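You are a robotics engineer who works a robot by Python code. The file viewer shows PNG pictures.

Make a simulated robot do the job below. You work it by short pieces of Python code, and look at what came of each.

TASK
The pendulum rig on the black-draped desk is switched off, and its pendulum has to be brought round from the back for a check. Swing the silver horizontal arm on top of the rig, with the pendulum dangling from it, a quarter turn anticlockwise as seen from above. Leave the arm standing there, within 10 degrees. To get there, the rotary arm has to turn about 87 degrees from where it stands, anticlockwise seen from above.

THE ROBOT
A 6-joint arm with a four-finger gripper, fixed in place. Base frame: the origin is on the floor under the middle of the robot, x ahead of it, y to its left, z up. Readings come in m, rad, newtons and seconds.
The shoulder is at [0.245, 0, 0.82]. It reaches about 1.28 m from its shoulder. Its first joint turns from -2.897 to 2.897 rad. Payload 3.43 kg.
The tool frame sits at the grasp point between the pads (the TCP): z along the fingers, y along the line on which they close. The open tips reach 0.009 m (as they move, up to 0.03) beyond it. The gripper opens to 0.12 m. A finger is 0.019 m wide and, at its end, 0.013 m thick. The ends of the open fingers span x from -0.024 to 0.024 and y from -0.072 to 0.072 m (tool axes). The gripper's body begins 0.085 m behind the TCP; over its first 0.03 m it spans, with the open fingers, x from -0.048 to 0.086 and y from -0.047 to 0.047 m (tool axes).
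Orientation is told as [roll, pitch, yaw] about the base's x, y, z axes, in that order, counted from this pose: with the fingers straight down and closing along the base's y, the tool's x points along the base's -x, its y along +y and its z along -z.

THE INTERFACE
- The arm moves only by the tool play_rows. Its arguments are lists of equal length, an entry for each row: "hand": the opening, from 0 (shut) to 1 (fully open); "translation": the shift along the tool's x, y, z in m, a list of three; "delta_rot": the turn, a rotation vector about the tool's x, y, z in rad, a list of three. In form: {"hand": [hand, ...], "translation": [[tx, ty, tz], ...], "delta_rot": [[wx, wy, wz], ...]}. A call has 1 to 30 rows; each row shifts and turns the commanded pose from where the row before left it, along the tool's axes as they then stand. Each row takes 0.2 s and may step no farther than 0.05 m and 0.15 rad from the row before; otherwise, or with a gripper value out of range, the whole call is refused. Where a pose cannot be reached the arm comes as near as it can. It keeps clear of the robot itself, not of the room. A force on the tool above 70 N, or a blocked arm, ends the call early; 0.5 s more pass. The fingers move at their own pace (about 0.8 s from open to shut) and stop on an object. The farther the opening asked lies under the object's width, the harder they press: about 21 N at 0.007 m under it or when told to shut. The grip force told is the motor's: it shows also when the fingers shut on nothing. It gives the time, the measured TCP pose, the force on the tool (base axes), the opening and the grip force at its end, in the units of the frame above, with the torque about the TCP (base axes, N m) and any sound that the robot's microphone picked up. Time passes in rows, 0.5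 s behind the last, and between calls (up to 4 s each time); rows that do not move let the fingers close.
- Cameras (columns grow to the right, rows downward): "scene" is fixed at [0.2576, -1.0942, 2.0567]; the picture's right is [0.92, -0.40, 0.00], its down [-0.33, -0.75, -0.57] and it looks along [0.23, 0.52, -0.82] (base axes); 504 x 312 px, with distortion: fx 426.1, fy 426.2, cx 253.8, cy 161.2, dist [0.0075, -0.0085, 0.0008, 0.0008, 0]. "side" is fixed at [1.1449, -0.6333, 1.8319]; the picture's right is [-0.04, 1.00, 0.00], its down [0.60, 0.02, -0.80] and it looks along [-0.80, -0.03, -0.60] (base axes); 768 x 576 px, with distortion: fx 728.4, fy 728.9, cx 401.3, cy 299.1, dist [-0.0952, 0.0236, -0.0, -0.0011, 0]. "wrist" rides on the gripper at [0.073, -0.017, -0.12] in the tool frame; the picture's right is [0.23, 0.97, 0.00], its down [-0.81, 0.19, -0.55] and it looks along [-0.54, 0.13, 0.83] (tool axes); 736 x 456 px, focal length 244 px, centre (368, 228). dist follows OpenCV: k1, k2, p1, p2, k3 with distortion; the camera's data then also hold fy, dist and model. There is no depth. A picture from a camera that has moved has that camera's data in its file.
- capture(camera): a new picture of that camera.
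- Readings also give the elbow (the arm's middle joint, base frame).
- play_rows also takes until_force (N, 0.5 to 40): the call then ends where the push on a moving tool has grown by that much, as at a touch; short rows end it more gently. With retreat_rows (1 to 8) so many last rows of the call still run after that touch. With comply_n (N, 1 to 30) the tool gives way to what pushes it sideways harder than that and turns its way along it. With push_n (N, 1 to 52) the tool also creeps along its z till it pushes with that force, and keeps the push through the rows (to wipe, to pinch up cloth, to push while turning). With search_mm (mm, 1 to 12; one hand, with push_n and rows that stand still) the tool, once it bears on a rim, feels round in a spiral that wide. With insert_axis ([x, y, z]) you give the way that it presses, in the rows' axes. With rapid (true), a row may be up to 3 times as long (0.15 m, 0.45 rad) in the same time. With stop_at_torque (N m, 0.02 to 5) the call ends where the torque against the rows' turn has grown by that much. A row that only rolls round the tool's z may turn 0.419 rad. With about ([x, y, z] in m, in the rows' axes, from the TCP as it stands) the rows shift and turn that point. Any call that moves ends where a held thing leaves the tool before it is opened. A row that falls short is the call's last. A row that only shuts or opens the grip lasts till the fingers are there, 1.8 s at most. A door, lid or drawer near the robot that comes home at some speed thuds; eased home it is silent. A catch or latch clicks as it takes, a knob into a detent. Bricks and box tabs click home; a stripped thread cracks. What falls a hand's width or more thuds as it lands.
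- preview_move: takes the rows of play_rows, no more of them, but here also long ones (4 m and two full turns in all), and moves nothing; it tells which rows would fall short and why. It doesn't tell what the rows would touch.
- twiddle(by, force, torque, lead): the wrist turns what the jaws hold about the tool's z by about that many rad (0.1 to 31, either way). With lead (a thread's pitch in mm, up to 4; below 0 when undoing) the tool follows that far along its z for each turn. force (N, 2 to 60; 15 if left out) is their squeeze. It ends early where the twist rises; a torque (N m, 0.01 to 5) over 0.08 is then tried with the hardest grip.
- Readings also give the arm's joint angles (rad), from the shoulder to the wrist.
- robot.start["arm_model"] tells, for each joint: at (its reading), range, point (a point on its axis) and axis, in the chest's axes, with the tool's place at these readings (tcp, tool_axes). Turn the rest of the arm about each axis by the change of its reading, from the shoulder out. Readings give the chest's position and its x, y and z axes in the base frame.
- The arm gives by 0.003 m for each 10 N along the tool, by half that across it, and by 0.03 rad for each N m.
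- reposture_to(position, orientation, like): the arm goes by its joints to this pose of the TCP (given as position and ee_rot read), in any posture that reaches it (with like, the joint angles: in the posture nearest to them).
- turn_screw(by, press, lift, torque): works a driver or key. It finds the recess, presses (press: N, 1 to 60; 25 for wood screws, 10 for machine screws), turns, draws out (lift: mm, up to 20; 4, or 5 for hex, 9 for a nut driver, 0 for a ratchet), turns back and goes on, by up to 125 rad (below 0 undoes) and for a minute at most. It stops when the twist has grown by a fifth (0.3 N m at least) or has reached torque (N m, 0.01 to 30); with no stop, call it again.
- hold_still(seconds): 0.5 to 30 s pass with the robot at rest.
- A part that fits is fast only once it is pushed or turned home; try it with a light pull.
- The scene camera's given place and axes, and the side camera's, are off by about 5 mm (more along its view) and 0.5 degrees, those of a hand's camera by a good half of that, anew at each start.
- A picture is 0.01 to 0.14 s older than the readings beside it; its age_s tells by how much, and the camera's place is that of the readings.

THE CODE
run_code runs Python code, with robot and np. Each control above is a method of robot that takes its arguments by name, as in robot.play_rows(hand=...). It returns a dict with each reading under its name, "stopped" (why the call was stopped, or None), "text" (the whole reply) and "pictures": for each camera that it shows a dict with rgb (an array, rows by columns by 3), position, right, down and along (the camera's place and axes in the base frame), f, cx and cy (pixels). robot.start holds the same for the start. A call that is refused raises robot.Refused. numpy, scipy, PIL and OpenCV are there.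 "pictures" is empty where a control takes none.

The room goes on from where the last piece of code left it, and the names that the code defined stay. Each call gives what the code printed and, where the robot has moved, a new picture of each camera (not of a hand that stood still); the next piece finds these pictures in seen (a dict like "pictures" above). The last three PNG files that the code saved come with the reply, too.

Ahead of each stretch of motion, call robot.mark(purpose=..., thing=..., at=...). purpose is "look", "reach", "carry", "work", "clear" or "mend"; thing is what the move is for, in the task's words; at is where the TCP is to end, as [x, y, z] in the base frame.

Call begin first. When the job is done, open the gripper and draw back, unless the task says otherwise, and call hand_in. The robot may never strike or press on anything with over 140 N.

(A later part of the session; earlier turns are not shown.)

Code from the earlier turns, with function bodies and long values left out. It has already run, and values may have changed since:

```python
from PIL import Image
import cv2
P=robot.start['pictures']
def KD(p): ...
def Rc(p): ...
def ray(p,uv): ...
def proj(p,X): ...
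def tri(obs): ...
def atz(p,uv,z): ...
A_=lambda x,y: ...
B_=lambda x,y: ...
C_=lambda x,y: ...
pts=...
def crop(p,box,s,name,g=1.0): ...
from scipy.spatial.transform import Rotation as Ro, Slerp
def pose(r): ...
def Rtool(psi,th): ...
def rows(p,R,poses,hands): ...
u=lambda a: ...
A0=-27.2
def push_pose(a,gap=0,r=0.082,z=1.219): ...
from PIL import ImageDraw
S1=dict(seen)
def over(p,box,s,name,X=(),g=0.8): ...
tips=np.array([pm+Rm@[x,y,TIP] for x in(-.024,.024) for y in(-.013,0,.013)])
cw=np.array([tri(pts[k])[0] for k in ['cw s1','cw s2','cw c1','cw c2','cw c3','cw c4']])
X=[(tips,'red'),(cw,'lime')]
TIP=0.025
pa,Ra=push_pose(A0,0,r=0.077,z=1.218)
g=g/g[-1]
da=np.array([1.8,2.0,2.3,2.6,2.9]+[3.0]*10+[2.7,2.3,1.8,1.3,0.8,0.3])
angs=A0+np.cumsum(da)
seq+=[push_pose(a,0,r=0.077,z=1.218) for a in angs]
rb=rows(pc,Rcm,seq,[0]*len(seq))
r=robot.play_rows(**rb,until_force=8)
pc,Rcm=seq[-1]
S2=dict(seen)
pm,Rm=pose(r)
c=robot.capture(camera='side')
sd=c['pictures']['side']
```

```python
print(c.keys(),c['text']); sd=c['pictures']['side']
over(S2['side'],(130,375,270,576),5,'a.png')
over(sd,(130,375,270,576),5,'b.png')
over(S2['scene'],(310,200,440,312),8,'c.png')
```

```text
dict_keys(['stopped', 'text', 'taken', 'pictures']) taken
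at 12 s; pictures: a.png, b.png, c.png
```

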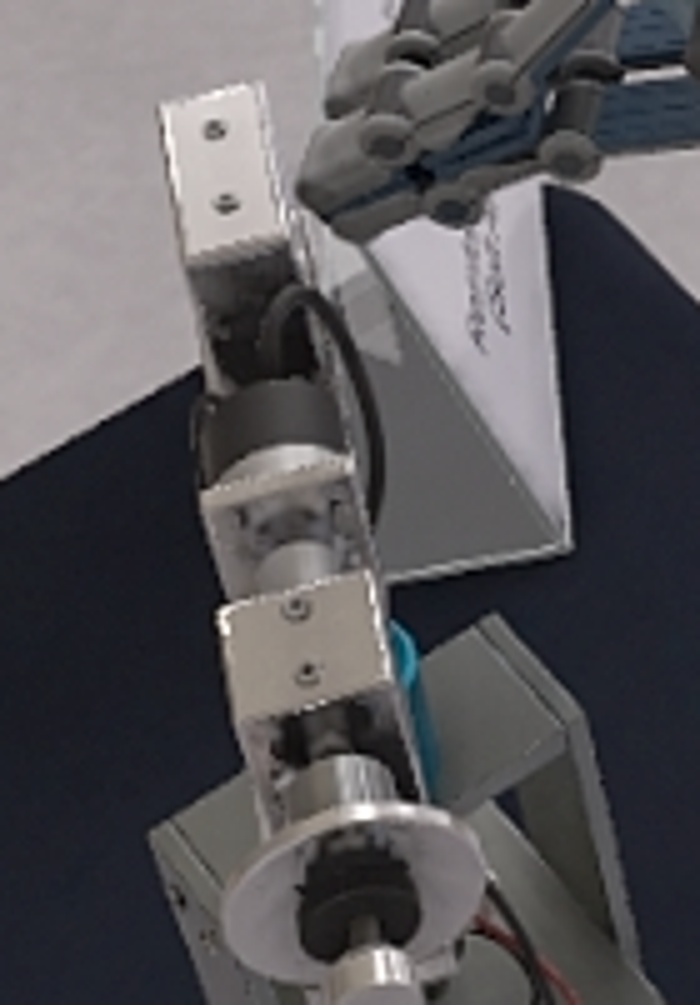

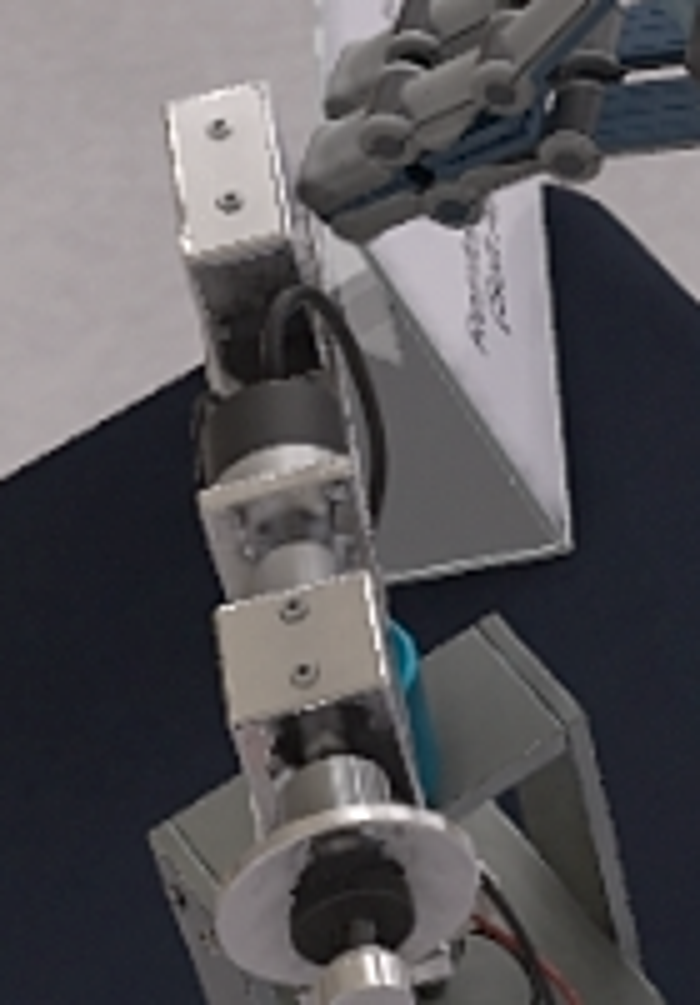

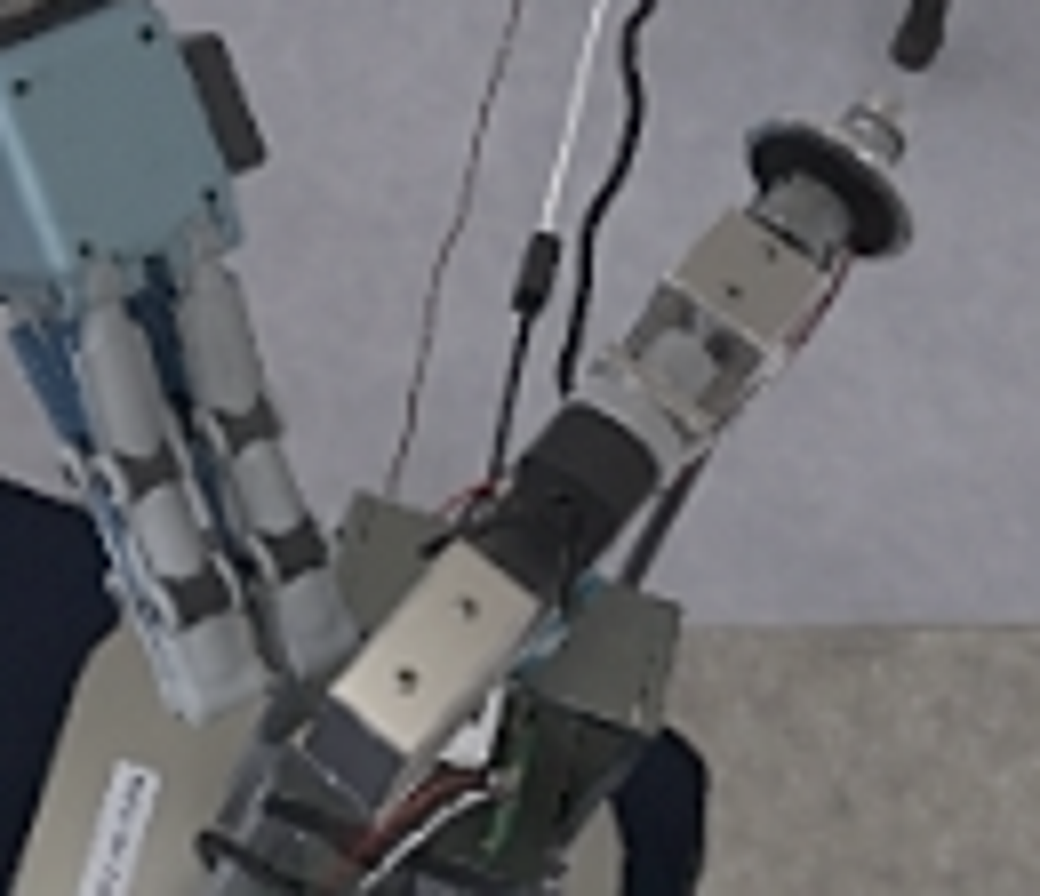

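```python
def ang(p,a,b):
    X=atz(p,a,1.2365);Y=atz(p,b,1.2345); d=Y-X; return round(float(np.degrees(np.arctan2(d[1],d[0]))),2),round(float(np.linalg.norm(d)),4),X,Y
cv=lambda box,s:(lambda x,y:(box[0]+(x+.5)/s-.5,box[1]+(y+.5)/s-.5))
print('start side',ang(P['side'],A_(880,175)[1],A_(373,672)[1]))
print('start scene',ang(P['scene'],B_(297,205)[1],B_(853,240)[1]))
f=cv((130,375),5); print(ang(sd,f(215,129),f(307,671))); print(ang(sd,f(219,128),f(303,672)))
f=cv((310,200),8); print(ang(P['scene'],f(406,681),f(770,251)))
print('tip',pm+Rm@[-.024,-.013,TIP])
```

```text
start side (-27.22, 0.1608, array([ 0.5586, -0.8464,  1.2365]), array([ 0.7016, -0.92  ,  1.2345]))
start scene (-27.13, 0.1605, array([ 0.5608, -0.8508,  1.2365]), array([ 0.7036, -0.924 ,  1.2345]))
(22.34, 0.1608, array([ 0.5553, -0.9216,  1.2365]), array([ 0.7041, -0.8605,  1.2345]))
(21.72, 0.1608, array([ 0.555 , -0.9208,  1.2365]), array([ 0.7043, -0.8613,  1.2345]))
(22.02, 0.1611, array([ 0.5578, -0.9256,  1.2365]), array([ 0.7071, -0.8653,  1.2345]))
tip [ 0.5608 -0.9111  1.2213]
at 12 s; pictures: none, as the robot has not moved
```

```python
N=24; s=np.arange(1,N+1)/N; s=s*s*(3-2*s)
angs2=angs[-1]+(62.5-angs[-1])*s
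seq=[push_pose(a,0,r=0.077,z=1.218-0.002*t) for a,t in zip(angs2,s)]
rb=rows(pc,Rcm,seq,[0]*N)
robot.mark(purpose="work",thing="silver horizontal arm",at=seq[-1][0].tolist())
r=robot.play_rows(**rb,until_force=8); print(r['text'],r['stopped'])
pc,Rcm=seq[-1]
print(pose(r)[0]-pc)
```

```text
t: 17.6
position: [0.5576, -0.9378, 1.2186]
ee_rot: [-1.049, 0.003, 0.404]
ft_force: [-0.4, 0.2, 0.6]
moment: [0.01, 0.02, 0.03]
width: 0.0
gripper_force: 17.7
joint angles: [1.295, 0.506, 0.0, 1.363, 0.23, 0.532, -1.827]
elbow: [0.31, -0.2334, 1.2563]
joints allow a turn about the tool's z of: [4.712, -1.222]
chest position: [0.2562, -0.0006, 0.8168]
chest axes: [[0.9999, 0.0001, -0.0133], [0.0, 1.0, 0.0001], [0.0133, -0.0001, 0.9999]] None
[-0.001  -0.0003  0.0014]
at 18 s; pictures: scene, wrist, side
```

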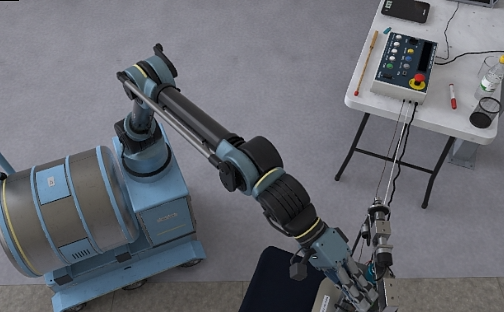

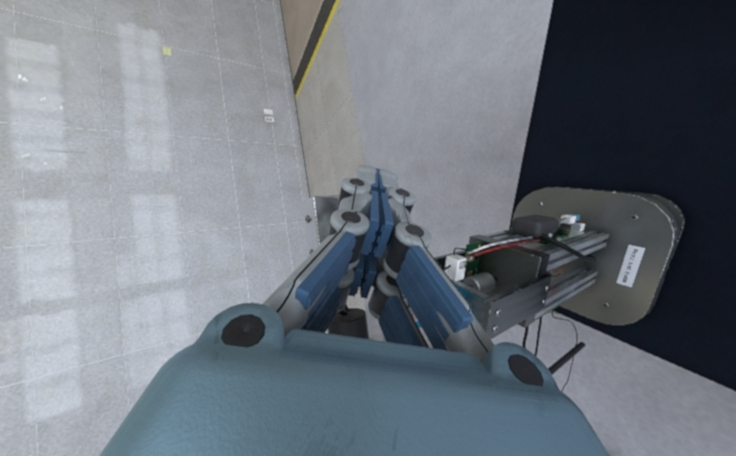

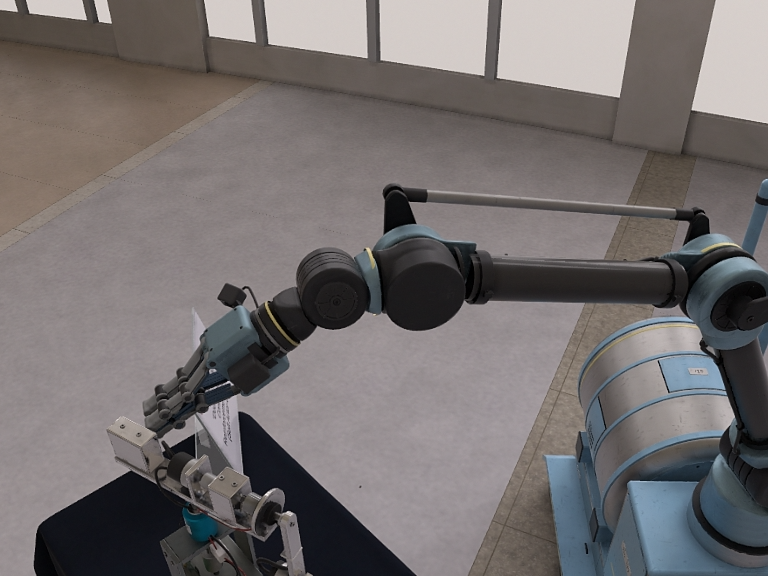

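```python
S3=dict(seen); sd=robot.capture(camera='side')['pictures']['side']
over(S3['side'],(90,390,320,576),5,'a.png')
over(sd,(90,390,320,576),5,'b.png')
```

```text
at 20 s; pictures: a.png, b.png
```

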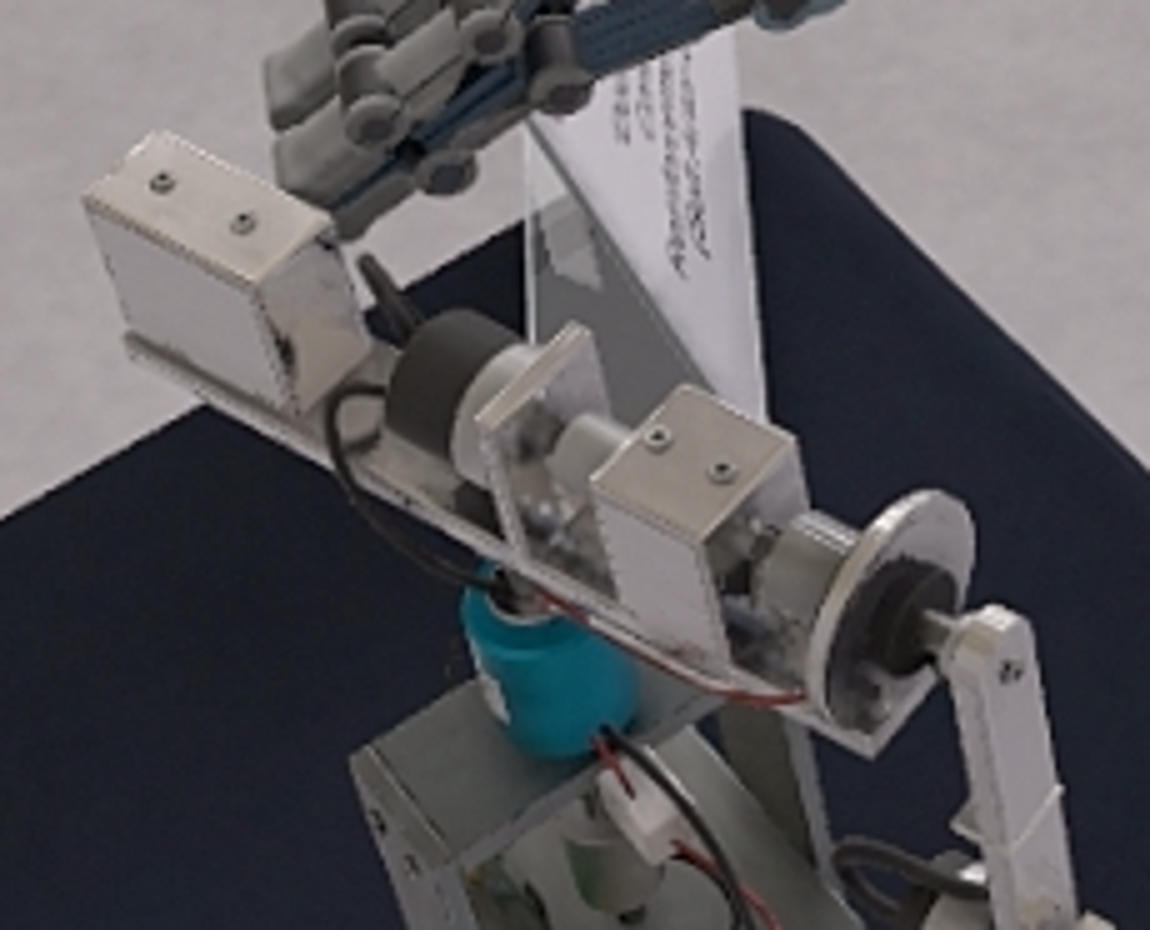

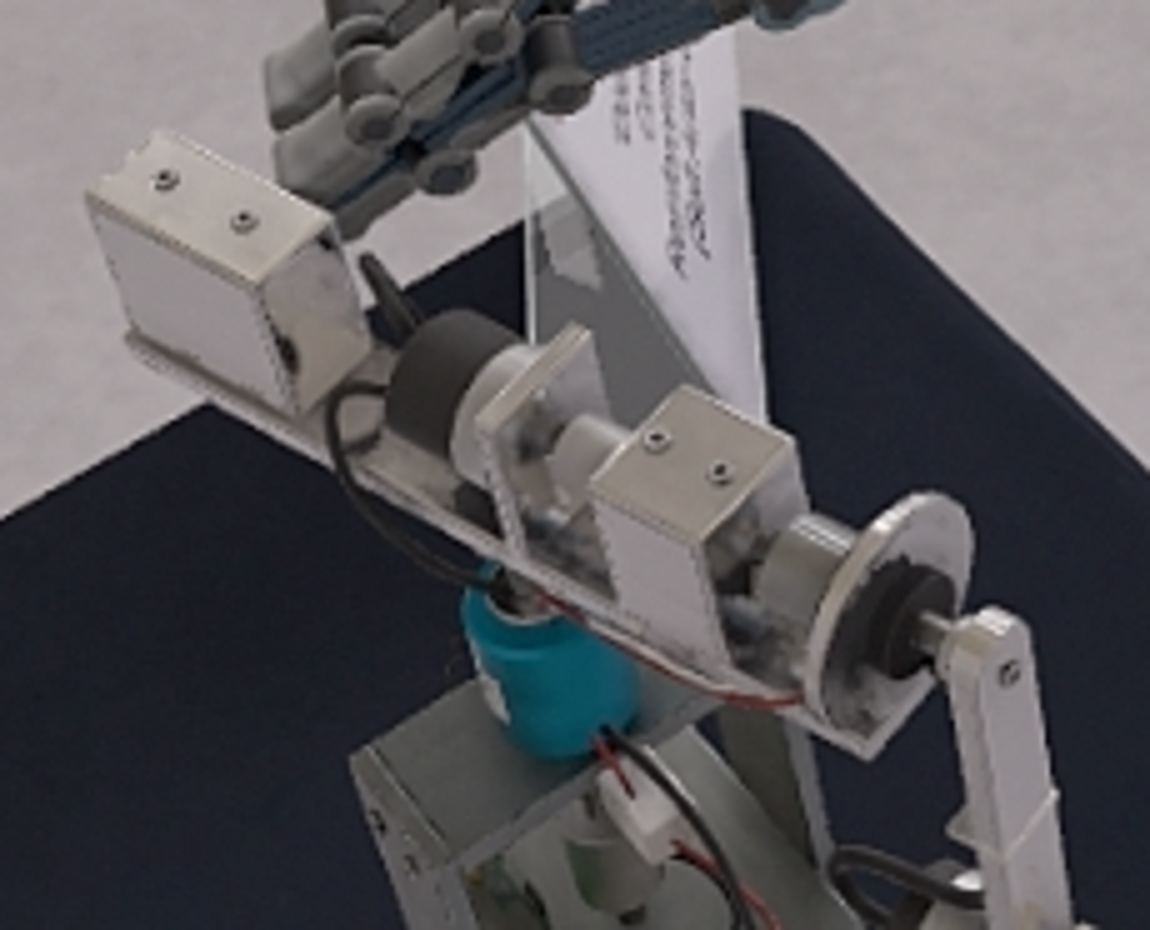

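```python
f=cv((90,390),5); print(ang(sd,f(162,182),f(722,470))); print(ang(sd,f(165,179),f(720,472)))
ref=sd; ra_,rb_=f(165,179),f(720,472)
def track(p,uv,w=4,m=14):
    x,y=int(round(uv[0])),int(round(uv[1])); k=8
    g=lambda q,h:cv2.resize(cv2.cvtColor(q['rgb'][y-h:y+h+1,x-h:x+h+1],cv2.COLOR_RGB2GRAY),None,fx=k,fy=k,interpolation=cv2.INTER_CUBIC)
    res=cv2.matchTemplate(g(p,m),g(ref,w),cv2.TM_CCOEFF_NORMED); _,v,_,l=cv2.minMaxLoc(res)
    return (uv[0]+l[0]/k-(m-w),uv[1]+l[1]/k-(m-w))
for i in range(8):
    q=robot.capture(camera='side')['pictures']['side']; print(ang(q,track(q,ra_),track(q,rb_))[:2])
```

```text
(63.39, 0.1606, array([ 0.5984, -0.9676,  1.2365]), array([ 0.6703, -0.8241,  1.2345]))
(62.81, 0.1606, array([ 0.5974, -0.9673,  1.2365]), array([ 0.6708, -0.8244,  1.2345]))
(62.81, 0.1606)
(62.81, 0.1606)
(62.81, 0.1606)
(62.81, 0.1606)
(62.81, 0.1606)
(62.81, 0.1606)
(62.81, 0.1606)
(62.81, 0.1606)
at 20 s; pictures: none, as the robot has not moved
```

```python
N=10; s=np.arange(1,N+1)/N; s=s*s*(3-2*s)
seq=[(pc+0.17*t*u(128)+np.array([0,0,0.06*t+0.06*t*t]),Rcm) for t in s]
rb=rows(pc,Rcm,seq,[0,0,0,0,0.2,0.4,0.6,0.8,1,1])
robot.mark(purpose="clear",thing="silver horizontal arm",at=seq[-1][0].tolist())
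r=robot.play_rows(**rb); print(r['text'],r['stopped'])
pc,Rcm=seq[-1]
```

```text
t: 21.9
position: [0.4521, -0.8037, 1.339]
ee_rot: [-1.047, 0.0, 0.411]
ft_force: [0.6, 0.8, -0.5]
moment: [0.01, -0.01, 0.0]
width: 0.12
gripper_force: 0.1
joint angles: [1.403, 0.216, 0.0, 1.204, 0.405, 0.571, -2.03]
elbow: [0.2629, -0.1068, 1.3048]
joints allow a turn about the tool's z of: [4.887, -1.047]
chest position: [0.2561, -0.0006, 0.8169]
chest axes: [[0.9999, 0.0, -0.0132], [0.0, 1.0, 0.0001], [0.0132, -0.0001, 0.9999]] None
at 22 s; pictures: scene, wrist, side
```

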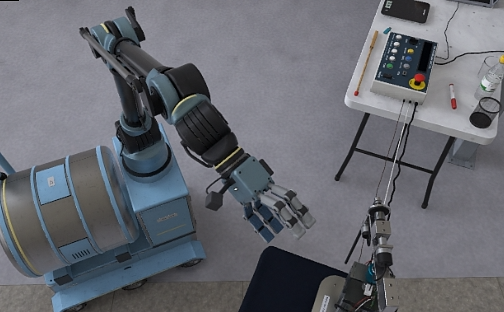

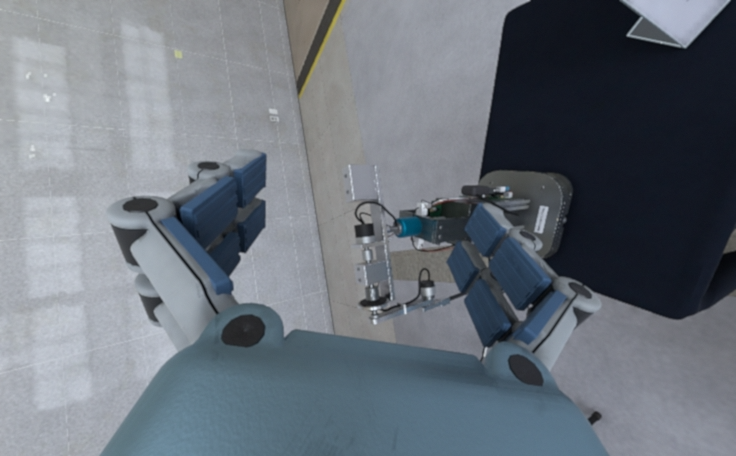

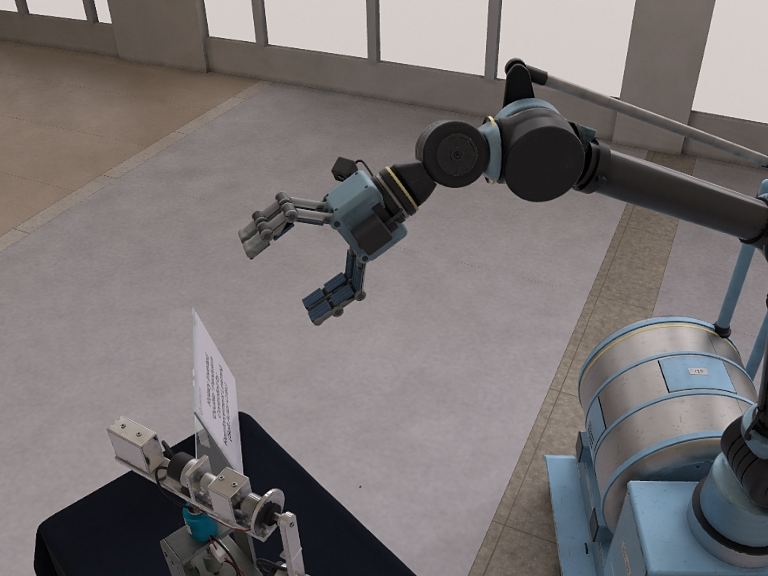

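```python
q=seen['side']; print(ang(q,track(q,ra_),track(q,rb_))[:2])
robot.hold_still(seconds=2)
q=robot.capture(camera='side')['pictures']['side']; a=ang(q,track(q,ra_),track(q,rb_)); print(a[:2],'turned',a[0]+27.22)
im=np.hstack([P['side']['rgb'][290:,20:330],q['rgb'][290:,20:330]]); Image.fromarray(im).resize((1240,572),Image.BICUBIC).save('a.png')
```

```text
(62.81, 0.1606)
(62.81, 0.1606) turned 90.03
at 24 s; pictures: scene, wrist, side, a.png
```

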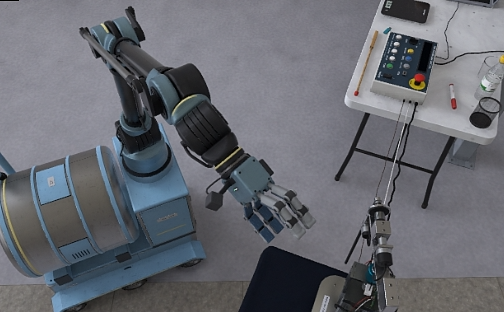

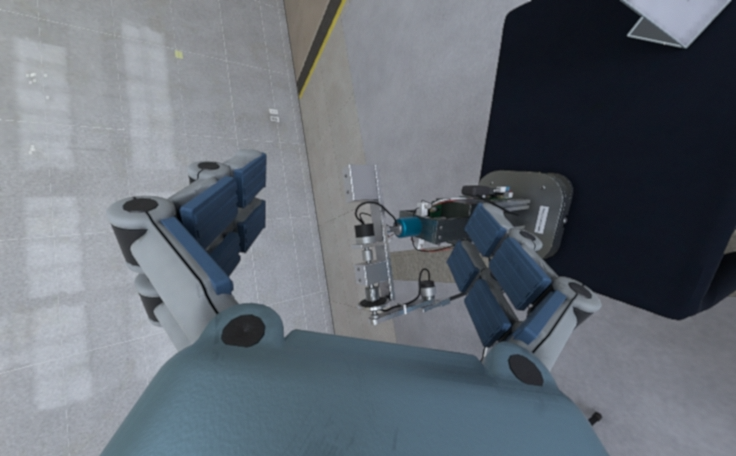

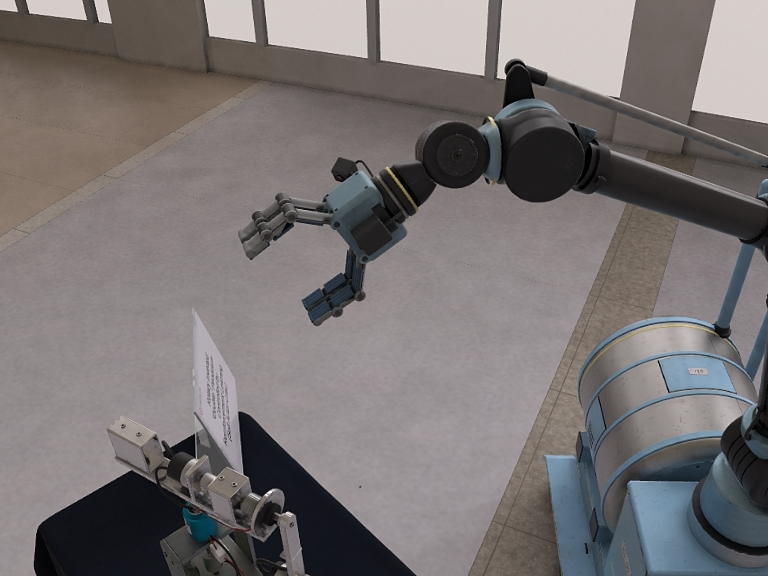

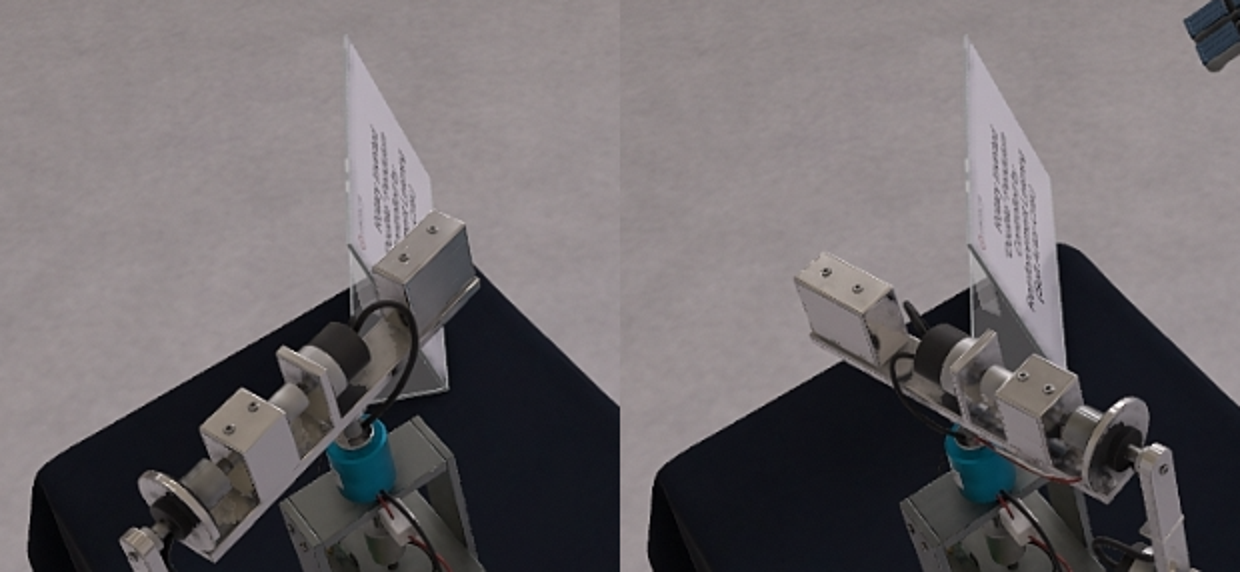

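Request:
hand_in()

```text
Handed in.
```

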